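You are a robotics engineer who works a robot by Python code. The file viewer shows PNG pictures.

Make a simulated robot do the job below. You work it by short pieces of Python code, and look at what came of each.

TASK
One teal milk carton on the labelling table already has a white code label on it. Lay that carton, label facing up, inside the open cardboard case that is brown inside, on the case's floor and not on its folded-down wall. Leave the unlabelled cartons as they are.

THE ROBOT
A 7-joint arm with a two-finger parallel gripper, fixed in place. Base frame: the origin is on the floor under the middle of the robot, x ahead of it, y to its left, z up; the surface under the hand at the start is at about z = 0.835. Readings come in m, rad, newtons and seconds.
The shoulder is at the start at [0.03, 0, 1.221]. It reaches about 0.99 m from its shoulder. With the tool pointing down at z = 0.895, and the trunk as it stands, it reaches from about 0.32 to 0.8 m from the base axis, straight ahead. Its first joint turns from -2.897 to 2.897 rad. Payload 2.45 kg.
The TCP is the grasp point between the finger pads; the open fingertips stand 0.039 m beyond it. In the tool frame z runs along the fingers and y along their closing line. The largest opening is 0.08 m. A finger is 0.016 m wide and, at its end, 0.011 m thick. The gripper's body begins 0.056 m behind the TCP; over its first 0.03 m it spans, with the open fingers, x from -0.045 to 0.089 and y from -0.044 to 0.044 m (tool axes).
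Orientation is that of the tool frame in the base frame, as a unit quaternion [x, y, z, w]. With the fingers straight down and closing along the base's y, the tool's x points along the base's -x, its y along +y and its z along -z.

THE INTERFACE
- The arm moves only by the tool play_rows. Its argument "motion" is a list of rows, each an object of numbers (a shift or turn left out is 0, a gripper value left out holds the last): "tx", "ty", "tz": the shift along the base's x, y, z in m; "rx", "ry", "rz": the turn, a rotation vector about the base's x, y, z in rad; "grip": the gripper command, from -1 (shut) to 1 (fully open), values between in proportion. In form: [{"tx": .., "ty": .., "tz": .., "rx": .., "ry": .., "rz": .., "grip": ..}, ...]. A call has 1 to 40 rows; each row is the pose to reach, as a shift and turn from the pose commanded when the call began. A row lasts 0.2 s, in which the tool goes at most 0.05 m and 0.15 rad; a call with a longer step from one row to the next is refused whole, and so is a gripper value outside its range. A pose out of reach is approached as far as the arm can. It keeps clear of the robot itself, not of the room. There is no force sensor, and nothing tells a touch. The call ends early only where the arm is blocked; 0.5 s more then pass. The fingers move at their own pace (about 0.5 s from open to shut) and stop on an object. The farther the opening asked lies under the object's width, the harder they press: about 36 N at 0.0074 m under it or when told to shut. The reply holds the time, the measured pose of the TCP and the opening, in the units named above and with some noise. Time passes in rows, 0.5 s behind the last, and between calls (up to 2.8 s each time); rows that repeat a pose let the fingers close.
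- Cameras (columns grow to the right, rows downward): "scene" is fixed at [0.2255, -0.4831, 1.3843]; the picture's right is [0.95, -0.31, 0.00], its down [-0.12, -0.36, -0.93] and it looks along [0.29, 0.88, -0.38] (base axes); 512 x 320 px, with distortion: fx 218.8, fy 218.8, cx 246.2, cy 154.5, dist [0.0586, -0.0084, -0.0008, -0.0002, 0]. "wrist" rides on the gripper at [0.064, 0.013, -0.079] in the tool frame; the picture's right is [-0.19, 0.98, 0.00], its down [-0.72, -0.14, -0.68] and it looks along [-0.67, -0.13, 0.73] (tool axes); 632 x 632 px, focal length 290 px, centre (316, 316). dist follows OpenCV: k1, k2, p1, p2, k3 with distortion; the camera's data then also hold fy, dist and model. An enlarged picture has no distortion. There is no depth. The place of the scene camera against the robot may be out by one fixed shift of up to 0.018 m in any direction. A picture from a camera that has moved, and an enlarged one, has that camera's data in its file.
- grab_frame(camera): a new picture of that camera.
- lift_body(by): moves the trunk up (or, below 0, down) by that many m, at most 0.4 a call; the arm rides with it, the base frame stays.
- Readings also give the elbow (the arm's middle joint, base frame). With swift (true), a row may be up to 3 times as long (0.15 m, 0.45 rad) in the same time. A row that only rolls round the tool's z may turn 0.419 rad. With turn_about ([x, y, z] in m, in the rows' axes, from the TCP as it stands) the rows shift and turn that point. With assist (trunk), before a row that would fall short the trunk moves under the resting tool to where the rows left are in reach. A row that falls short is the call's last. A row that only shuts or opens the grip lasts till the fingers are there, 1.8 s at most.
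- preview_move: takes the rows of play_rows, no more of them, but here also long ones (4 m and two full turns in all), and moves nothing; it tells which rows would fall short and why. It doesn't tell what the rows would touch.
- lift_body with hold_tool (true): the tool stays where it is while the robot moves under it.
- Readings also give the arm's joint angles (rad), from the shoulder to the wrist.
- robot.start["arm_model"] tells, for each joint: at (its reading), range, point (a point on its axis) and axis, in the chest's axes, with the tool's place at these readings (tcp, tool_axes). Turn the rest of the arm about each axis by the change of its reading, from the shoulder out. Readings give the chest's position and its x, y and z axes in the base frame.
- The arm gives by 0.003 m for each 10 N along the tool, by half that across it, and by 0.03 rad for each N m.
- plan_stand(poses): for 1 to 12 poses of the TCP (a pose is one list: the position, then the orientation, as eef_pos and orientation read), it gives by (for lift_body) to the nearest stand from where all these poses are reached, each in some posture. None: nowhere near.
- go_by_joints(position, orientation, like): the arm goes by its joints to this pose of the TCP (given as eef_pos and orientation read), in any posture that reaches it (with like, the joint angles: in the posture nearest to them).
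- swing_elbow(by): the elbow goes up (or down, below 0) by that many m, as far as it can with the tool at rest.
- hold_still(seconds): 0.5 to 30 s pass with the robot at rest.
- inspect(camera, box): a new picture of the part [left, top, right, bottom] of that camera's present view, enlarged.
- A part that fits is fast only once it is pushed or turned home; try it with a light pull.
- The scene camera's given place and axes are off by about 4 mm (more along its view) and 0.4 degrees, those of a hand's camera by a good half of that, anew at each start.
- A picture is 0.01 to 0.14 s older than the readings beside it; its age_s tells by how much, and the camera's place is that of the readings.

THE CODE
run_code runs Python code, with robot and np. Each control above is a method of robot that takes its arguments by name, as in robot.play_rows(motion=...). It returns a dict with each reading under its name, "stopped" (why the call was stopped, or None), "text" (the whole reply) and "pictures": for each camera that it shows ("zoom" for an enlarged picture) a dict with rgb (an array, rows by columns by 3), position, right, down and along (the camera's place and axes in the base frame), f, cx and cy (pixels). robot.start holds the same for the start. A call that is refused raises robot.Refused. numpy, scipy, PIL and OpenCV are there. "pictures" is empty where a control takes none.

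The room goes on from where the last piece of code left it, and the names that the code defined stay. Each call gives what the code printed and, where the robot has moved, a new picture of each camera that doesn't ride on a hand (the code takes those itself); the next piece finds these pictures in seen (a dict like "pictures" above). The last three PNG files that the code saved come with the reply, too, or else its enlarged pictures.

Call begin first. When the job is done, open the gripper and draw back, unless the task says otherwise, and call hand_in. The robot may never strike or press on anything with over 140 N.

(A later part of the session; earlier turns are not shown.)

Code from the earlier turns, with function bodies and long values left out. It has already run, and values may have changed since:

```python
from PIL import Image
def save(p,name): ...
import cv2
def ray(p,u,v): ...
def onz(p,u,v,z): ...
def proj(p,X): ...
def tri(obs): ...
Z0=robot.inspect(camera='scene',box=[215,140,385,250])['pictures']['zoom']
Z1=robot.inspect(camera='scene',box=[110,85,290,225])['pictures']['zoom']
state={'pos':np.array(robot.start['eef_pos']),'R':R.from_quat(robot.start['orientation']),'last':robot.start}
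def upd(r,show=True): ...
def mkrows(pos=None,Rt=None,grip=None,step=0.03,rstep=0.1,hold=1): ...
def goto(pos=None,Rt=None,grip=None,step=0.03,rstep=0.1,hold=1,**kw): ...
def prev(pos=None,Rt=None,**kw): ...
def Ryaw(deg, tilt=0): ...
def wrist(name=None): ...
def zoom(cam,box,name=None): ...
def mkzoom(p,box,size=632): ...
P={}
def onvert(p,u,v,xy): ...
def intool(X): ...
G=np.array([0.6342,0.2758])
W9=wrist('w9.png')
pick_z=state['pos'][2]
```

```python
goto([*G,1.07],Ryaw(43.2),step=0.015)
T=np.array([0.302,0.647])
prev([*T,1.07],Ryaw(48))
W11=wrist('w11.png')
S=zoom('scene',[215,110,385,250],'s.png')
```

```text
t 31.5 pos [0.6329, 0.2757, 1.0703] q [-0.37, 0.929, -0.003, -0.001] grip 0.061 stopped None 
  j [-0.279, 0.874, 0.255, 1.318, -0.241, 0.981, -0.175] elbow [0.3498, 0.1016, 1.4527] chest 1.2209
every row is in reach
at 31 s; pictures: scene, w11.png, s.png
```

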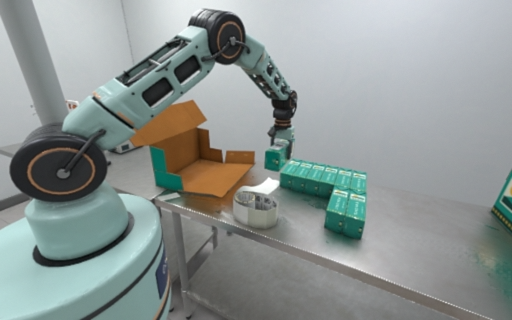

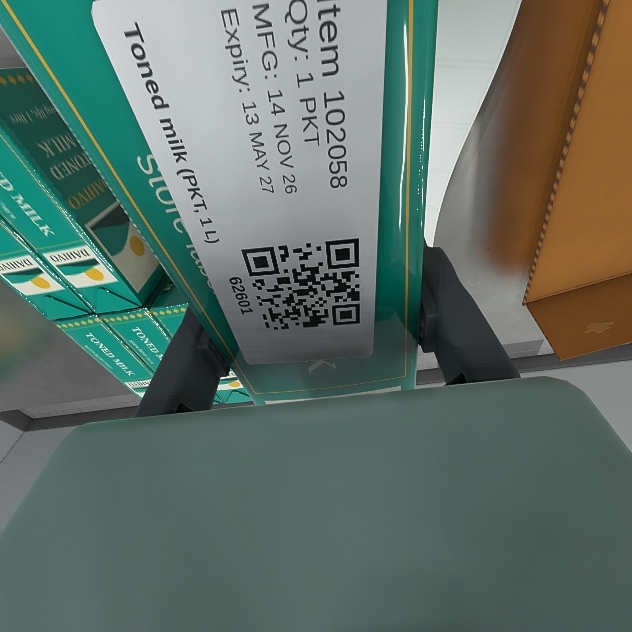

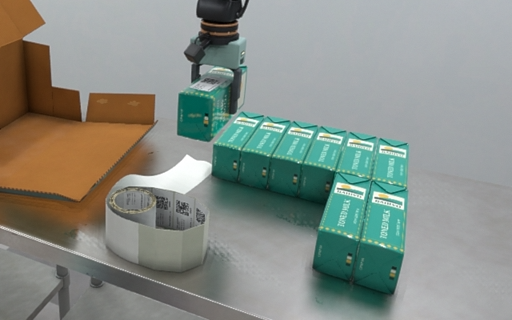

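```python
goto([0.335,0.617,1.07],Ryaw(48),step=0.022)
W12=wrist('w12.png')
S=zoom('scene',[115,70,295,220],'s.png')
```

```text
t 37.1 pos [0.336, 0.6166, 1.0697] q [-0.405, 0.914, 0.003, 0.0] grip 0.061 stopped None 
  j [-0.955, 0.934, 0.288, 1.201, -0.265, 1.038, 0.431] elbow [0.2226, 0.2886, 1.4301] chest 1.2191
at 37 s; pictures: scene, w12.png, s.png
```

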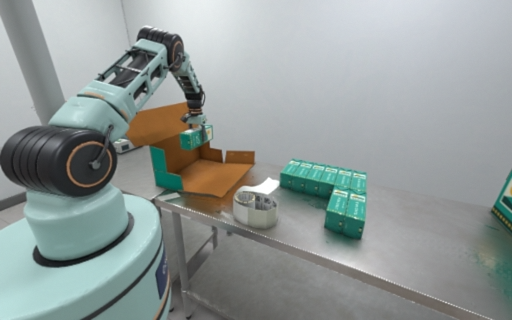

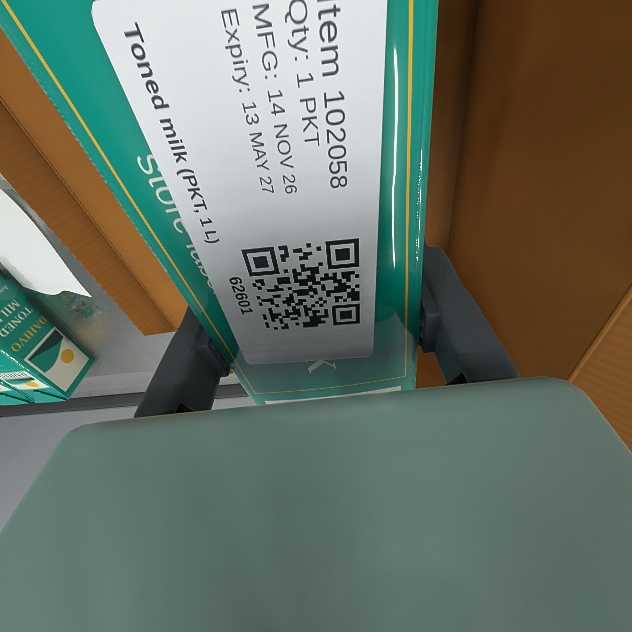

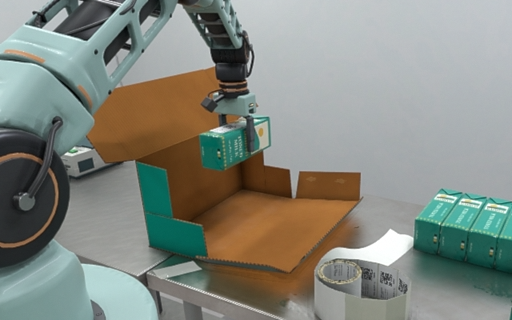

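```python
a=np.radians(48);ua=np.array([np.cos(a),np.sin(a)]);un=np.array([-np.sin(a),np.cos(a)])
for u,v,z in [(473,20,0.838),(448,245,0.838),(631,287,1.04),(570,378,1.04)]:
    X=onz(W12,u,v,z);print(X,(X[:2]-T)@ua,(X[:2]-T)@un)
for k in ['floor_back_far','floor_back_near','floor_front_far','floor_front_near']:
    X=P[k];print(k,(X[:2]-T)@ua,(X[:2]-T)@un)
goto([*T,1.0],Ryaw(48),step=0.015)
goto([*T,0.93],Ryaw(48),step=0.015)
W13=wrist('w13.png')
S=zoom('scene',[125,90,275,215],'s.png')
```

```text
[0.2014 0.6629 0.838 ] -0.05549272994479059 0.08544557374568978
[0.3283 0.8066 0.838 ] 0.13622090512671328 0.08726337713519128
[0.2613 0.7425 1.04  ] 0.04371599374242218 0.0941595775994355
[0.3105 0.7979 1.04  ] 0.11784136494231584 0.09461505753083264
floor_back_far 0.18354475220560057 0.09279525464179192
floor_back_near -0.18292166272549654 0.08974680726480619
floor_front_far 0.18708695787199223 -0.08021090210480818
floor_front_near -0.18622045648622587 -0.07739961004374478
t 38.9 pos [0.3005, 0.6466, 0.9995] q [-0.408, 0.913, 0.002, 0.001] grip 0.061 stopped None 
  j [-1.035, 1.066, 0.267, 1.134, -0.281, 0.972, 0.485] elbow [0.2114, 0.3251, 1.3832] chest 1.2191
t 40.4 pos [0.3041, 0.6463, 0.9304] q [-0.404, 0.915, -0.002, 0.002] grip 0.061 stopped None 
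  j [-1.052, 1.178, 0.241, 1.098, -0.293, 0.897, 0.499] elbow [0.217, 0.3415, 1.3384] chest 1.2191
at 40 s; pictures: scene, w13.png, s.png
```

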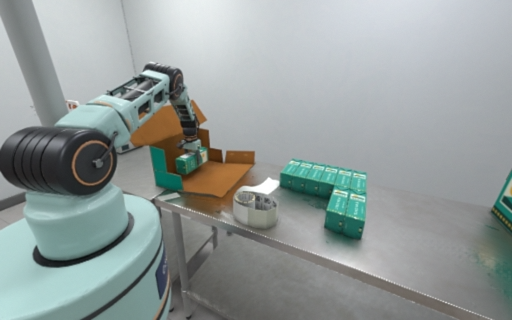

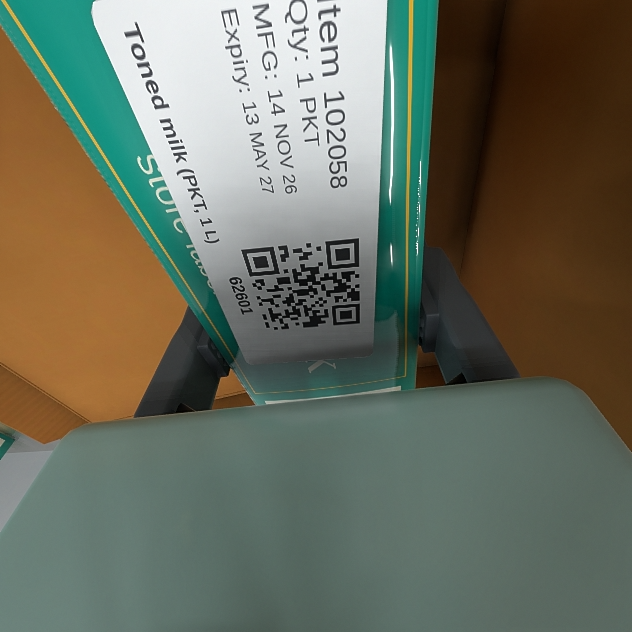

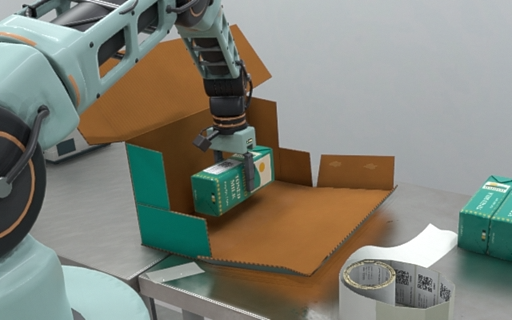

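```python
def shift(a,b):
    A=cv2.cvtColor(a['rgb'][200:360,220:380].astype(np.uint8),cv2.COLOR_RGB2GRAY).astype(np.float32)
    B=cv2.cvtColor(b['rgb'][200:360,220:380].astype(np.uint8),cv2.COLOR_RGB2GRAY).astype(np.float32)
    return np.round(cv2.phaseCorrelate(A,B,cv2.createHanningWindow((160,160),cv2.CV_32F))[0],2)
print(pick_z,shift(W9,W13))
goto([*T,0.9],Ryaw(48),step=0.008,hold=2)
z0=state['pos'][2]
cz=z0
for i in range(4):
    r=upd(robot.play_rows(motion=[{'tz':-0.001},{'tz':-0.002},{'tz':-0.002}]),show=False);cz-=0.002
    w=wrist();print(round(cz,4),r['eef_pos'],r['orientation'],r['grip_width'],r['stopped'],shift(W13,w))
save(w,'w.png')
S=zoom('scene',[150,130,240,200],'s.png')
```

```text
0.8875 [0.08 0.15]
t 41.7 pos [0.3022, 0.6488, 0.9003] q [-0.408, 0.913, 0.001, -0.002] grip 0.061 stopped None 
  j [-1.054, 1.232, 0.241, 1.07, -0.295, 0.871, 0.487] elbow [0.2162, 0.3485, 1.3185] chest 1.2191
0.8983 [0.3018, 0.6477, 0.8975] [-0.408, 0.913, 0.001, -0.002] 0.061 None [-0.01  0.01]
0.8963 [0.303, 0.6478, 0.8947] [-0.408, 0.913, 0.001, -0.002] 0.061 None [0.   0.01]
0.8943 [0.3007, 0.6477, 0.8938] [-0.408, 0.913, 0.001, -0.002] 0.061 None [0.   0.02]
0.8923 [0.3007, 0.6468, 0.8915] [-0.408, 0.913, 0.001, -0.002] 0.061 None [0.02 0.02]
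at 45 s; pictures: scene, w.png, s.png
```

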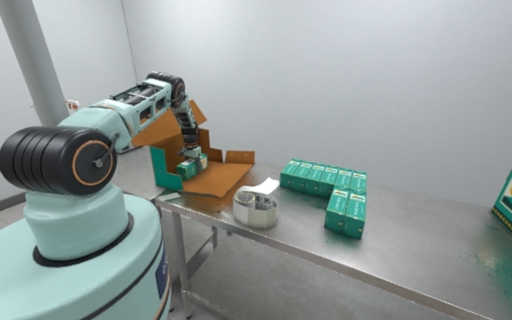

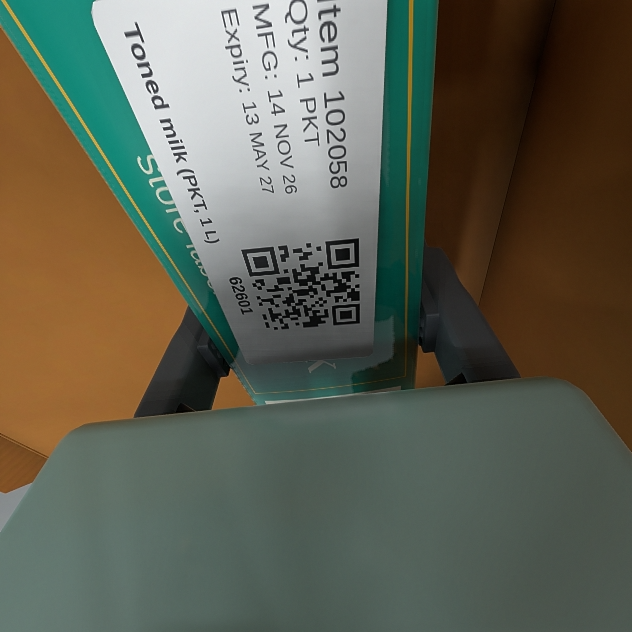

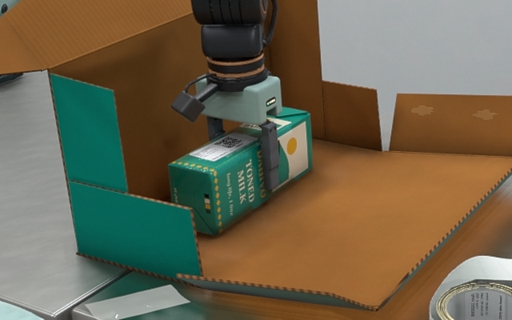

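```python
for i in range(3):
    r=upd(robot.play_rows(motion=[{'tz':-0.0015},{'tz':-0.0015}]),show=False);cz-=0.0015
    w=wrist();print(round(cz,4),r['eef_pos'],r['orientation'],r['joint angles'],r['stopped'],shift(W13,w))
save(w,'w.png')
S=zoom('scene',[150,130,240,200],'s.png')
```

```text
0.8908 [0.3025, 0.6481, 0.8904] [-0.408, 0.913, 0.0, 0.0] [-1.059, 1.248, 0.236, 1.065, -0.297, 0.859, 0.492] None [0.01 0.01]
0.8893 [0.3011, 0.6479, 0.8902] [-0.408, 0.913, 0.001, 0.003] [-1.059, 1.248, 0.234, 1.07, -0.298, 0.848, 0.492] None [0.03 0.02]
0.8878 [0.3012, 0.6478, 0.8898] [-0.41, 0.912, 0.001, 0.003] [-1.059, 1.246, 0.232, 1.073, -0.3, 0.843, 0.494] None [0.03 0.02]
at 47 s; pictures: scene, w.png, s.png
```

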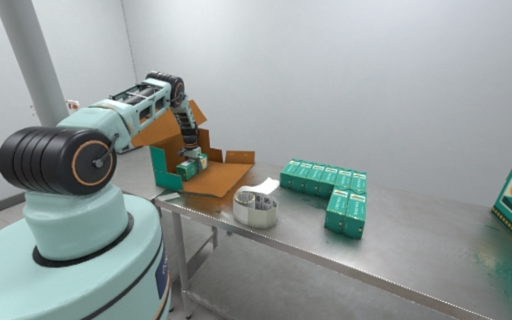

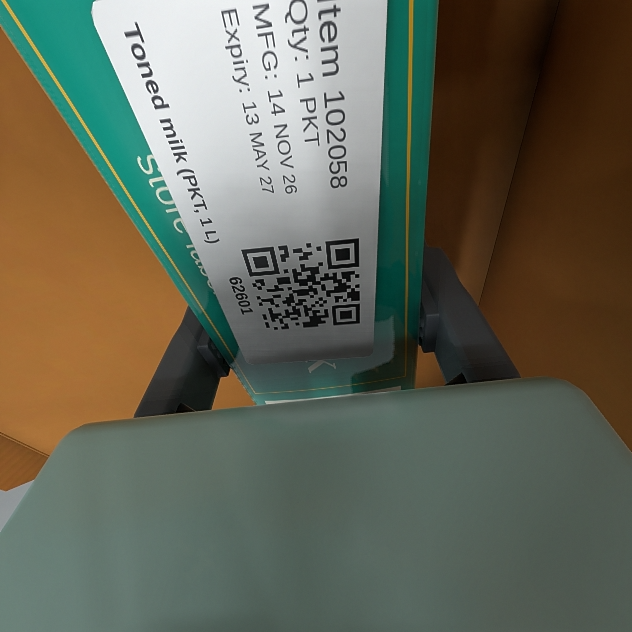

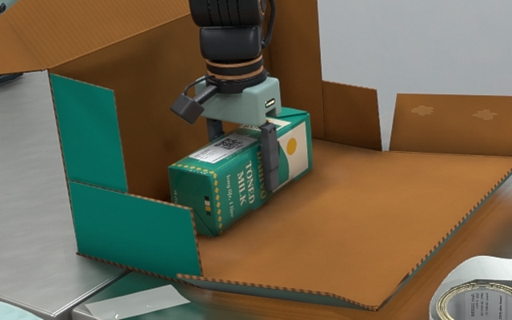

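```python
r=upd(robot.play_rows(motion=[{'tz':0.001,'grip':0.4},{'tz':0.0015,'grip':0.55},{'tz':0.0015,'grip':0.7},{'tz':0.0015,'grip':0.85},{'tz':0.0015,'grip':1.0},{'tz':0.0015,'grip':1.0},{'tz':0.0015,'grip':1.0}]))
w=wrist('w.png');print(shift(W13,w))
```

```text
t 48.2 pos [0.3017, 0.6492, 0.889] q [-0.409, 0.913, 0.002, -0.002] grip 0.0801 stopped None 
  j [-1.056, 1.255, 0.239, 1.058, -0.295, 0.862, 0.485] elbow [0.2198, 0.3556, 1.3093] chest 1.2192
[ 0.12 -2.2 ]
at 48 s; pictures: scene, w.png
```

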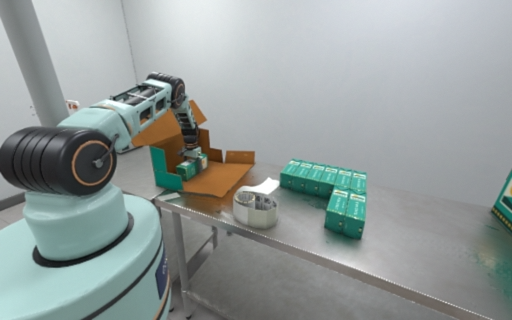

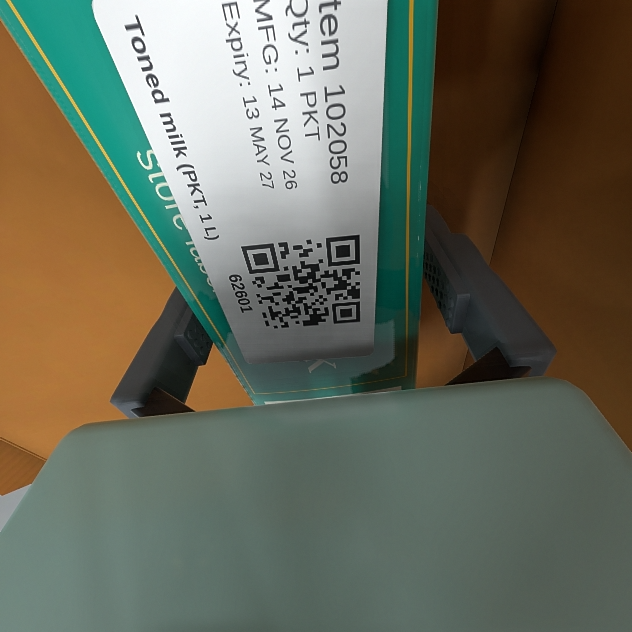

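```python
r=upd(robot.play_rows(motion=[{'tz':z} for z in [0.008,0.02,0.035,0.05,0.07,0.09,0.11,0.135,0.16,0.185,0.2]]))
goto([0.40,0.56,1.2],Ryaw(48),step=0.025)
goto([0.40,0.56,1.2],Ryaw(135),rstep=0.12)
W14=wrist('w14.png')
W14z=zoom('wrist',[170,60,510,400],'w14z.png')
S=zoom('scene',[115,90,385,260],'s.png')
```

```text
t 51.5 pos [0.301, 0.6473, 1.0895] q [-0.409, 0.913, 0.002, -0.001] grip 0.0801 stopped None 
  j [-1.035, 0.953, 0.274, 1.103, -0.243, 1.117, 0.463] elbow [0.1982, 0.3095, 1.4254] chest 1.2192
t 53.5 pos [0.3995, 0.56, 1.1992] q [-0.405, 0.914, -0.001, -0.001] grip 0.0801 stopped None 
  j [-0.82, 0.768, 0.311, 1.157, -0.227, 1.251, 0.284] elbow [0.2327, 0.2353, 1.4829] chest 1.2204
t 56.9 pos [0.4002, 0.5601, 1.2008] q [0.925, -0.379, 0.004, 0.001] grip 0.0801 stopped None 
  j [-0.67, 0.824, 0.613, 1.155, -0.461, 1.295, -1.112] elbow [0.2676, 0.2181, 1.4725] chest 1.2204
at 57 s; pictures: scene, w14.png, w14z.png, s.png
```

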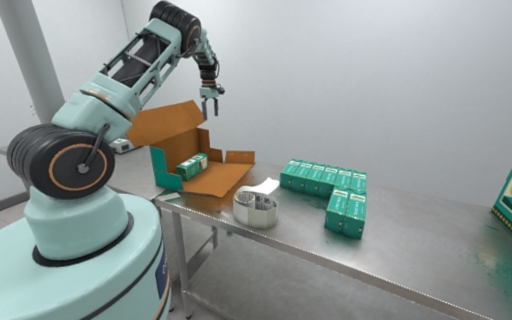

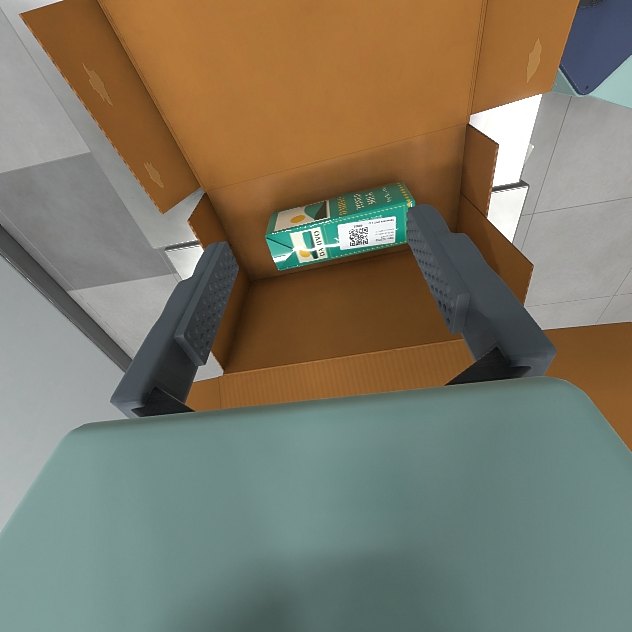

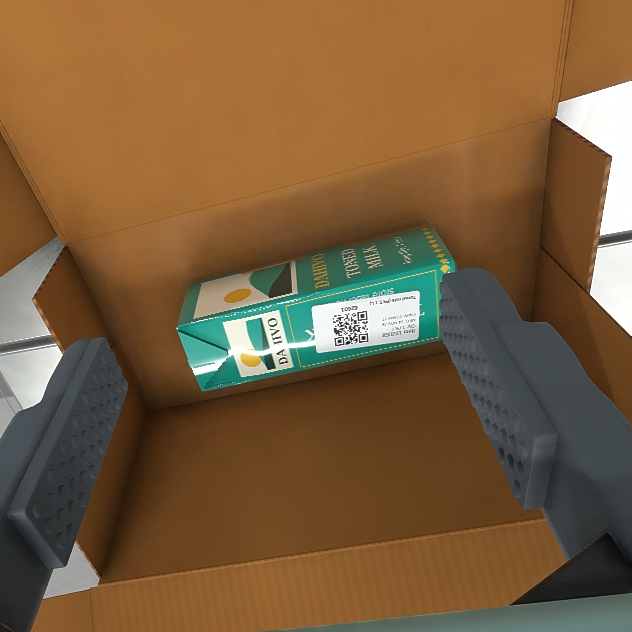

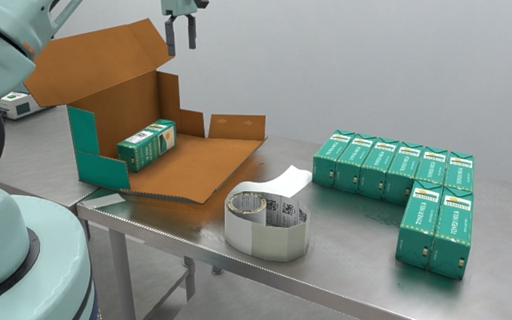

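```python
goto([0.5145,0.2929,1.2],Ryaw(0),step=0.03,rstep=0.12)
robot.hold_still(seconds=2)
A=zoom('scene',[215,140,385,250]);B=zoom('scene',[110,85,290,225])
Image.fromarray(np.vstack([np.hstack([Z0['rgb'],A['rgb']]),np.hstack([Z1['rgb'],B['rgb']])]).astype(np.uint8)).save('cmp.png')
```

```text
t 61.3 pos [0.5157, 0.2942, 1.1985] q [0.004, 1.0, 0.001, 0.003] grip 0.0801 stopped None 
  j [-0.482, 0.487, 0.086, 1.623, -0.049, 1.028, 0.59] elbow [0.225, 0.1078, 1.5599] chest 1.2204
at 63 s; pictures: scene, cmp.png
```

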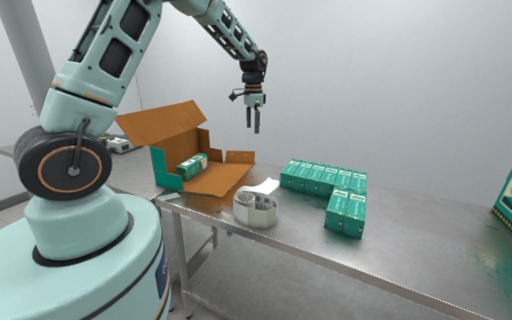

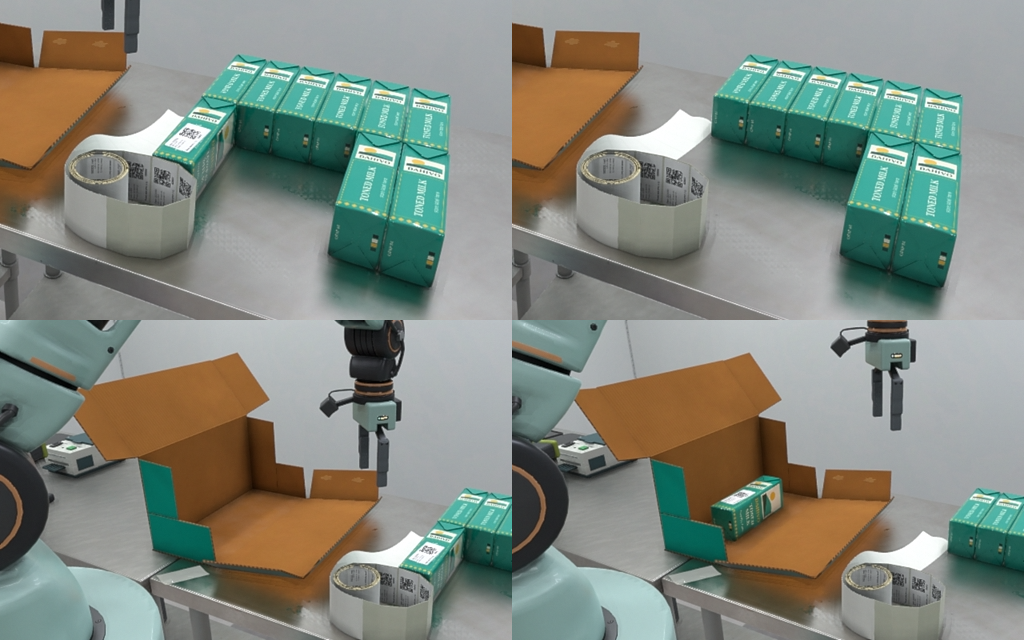

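Request:
hand_in()

```text
Handed in.
```

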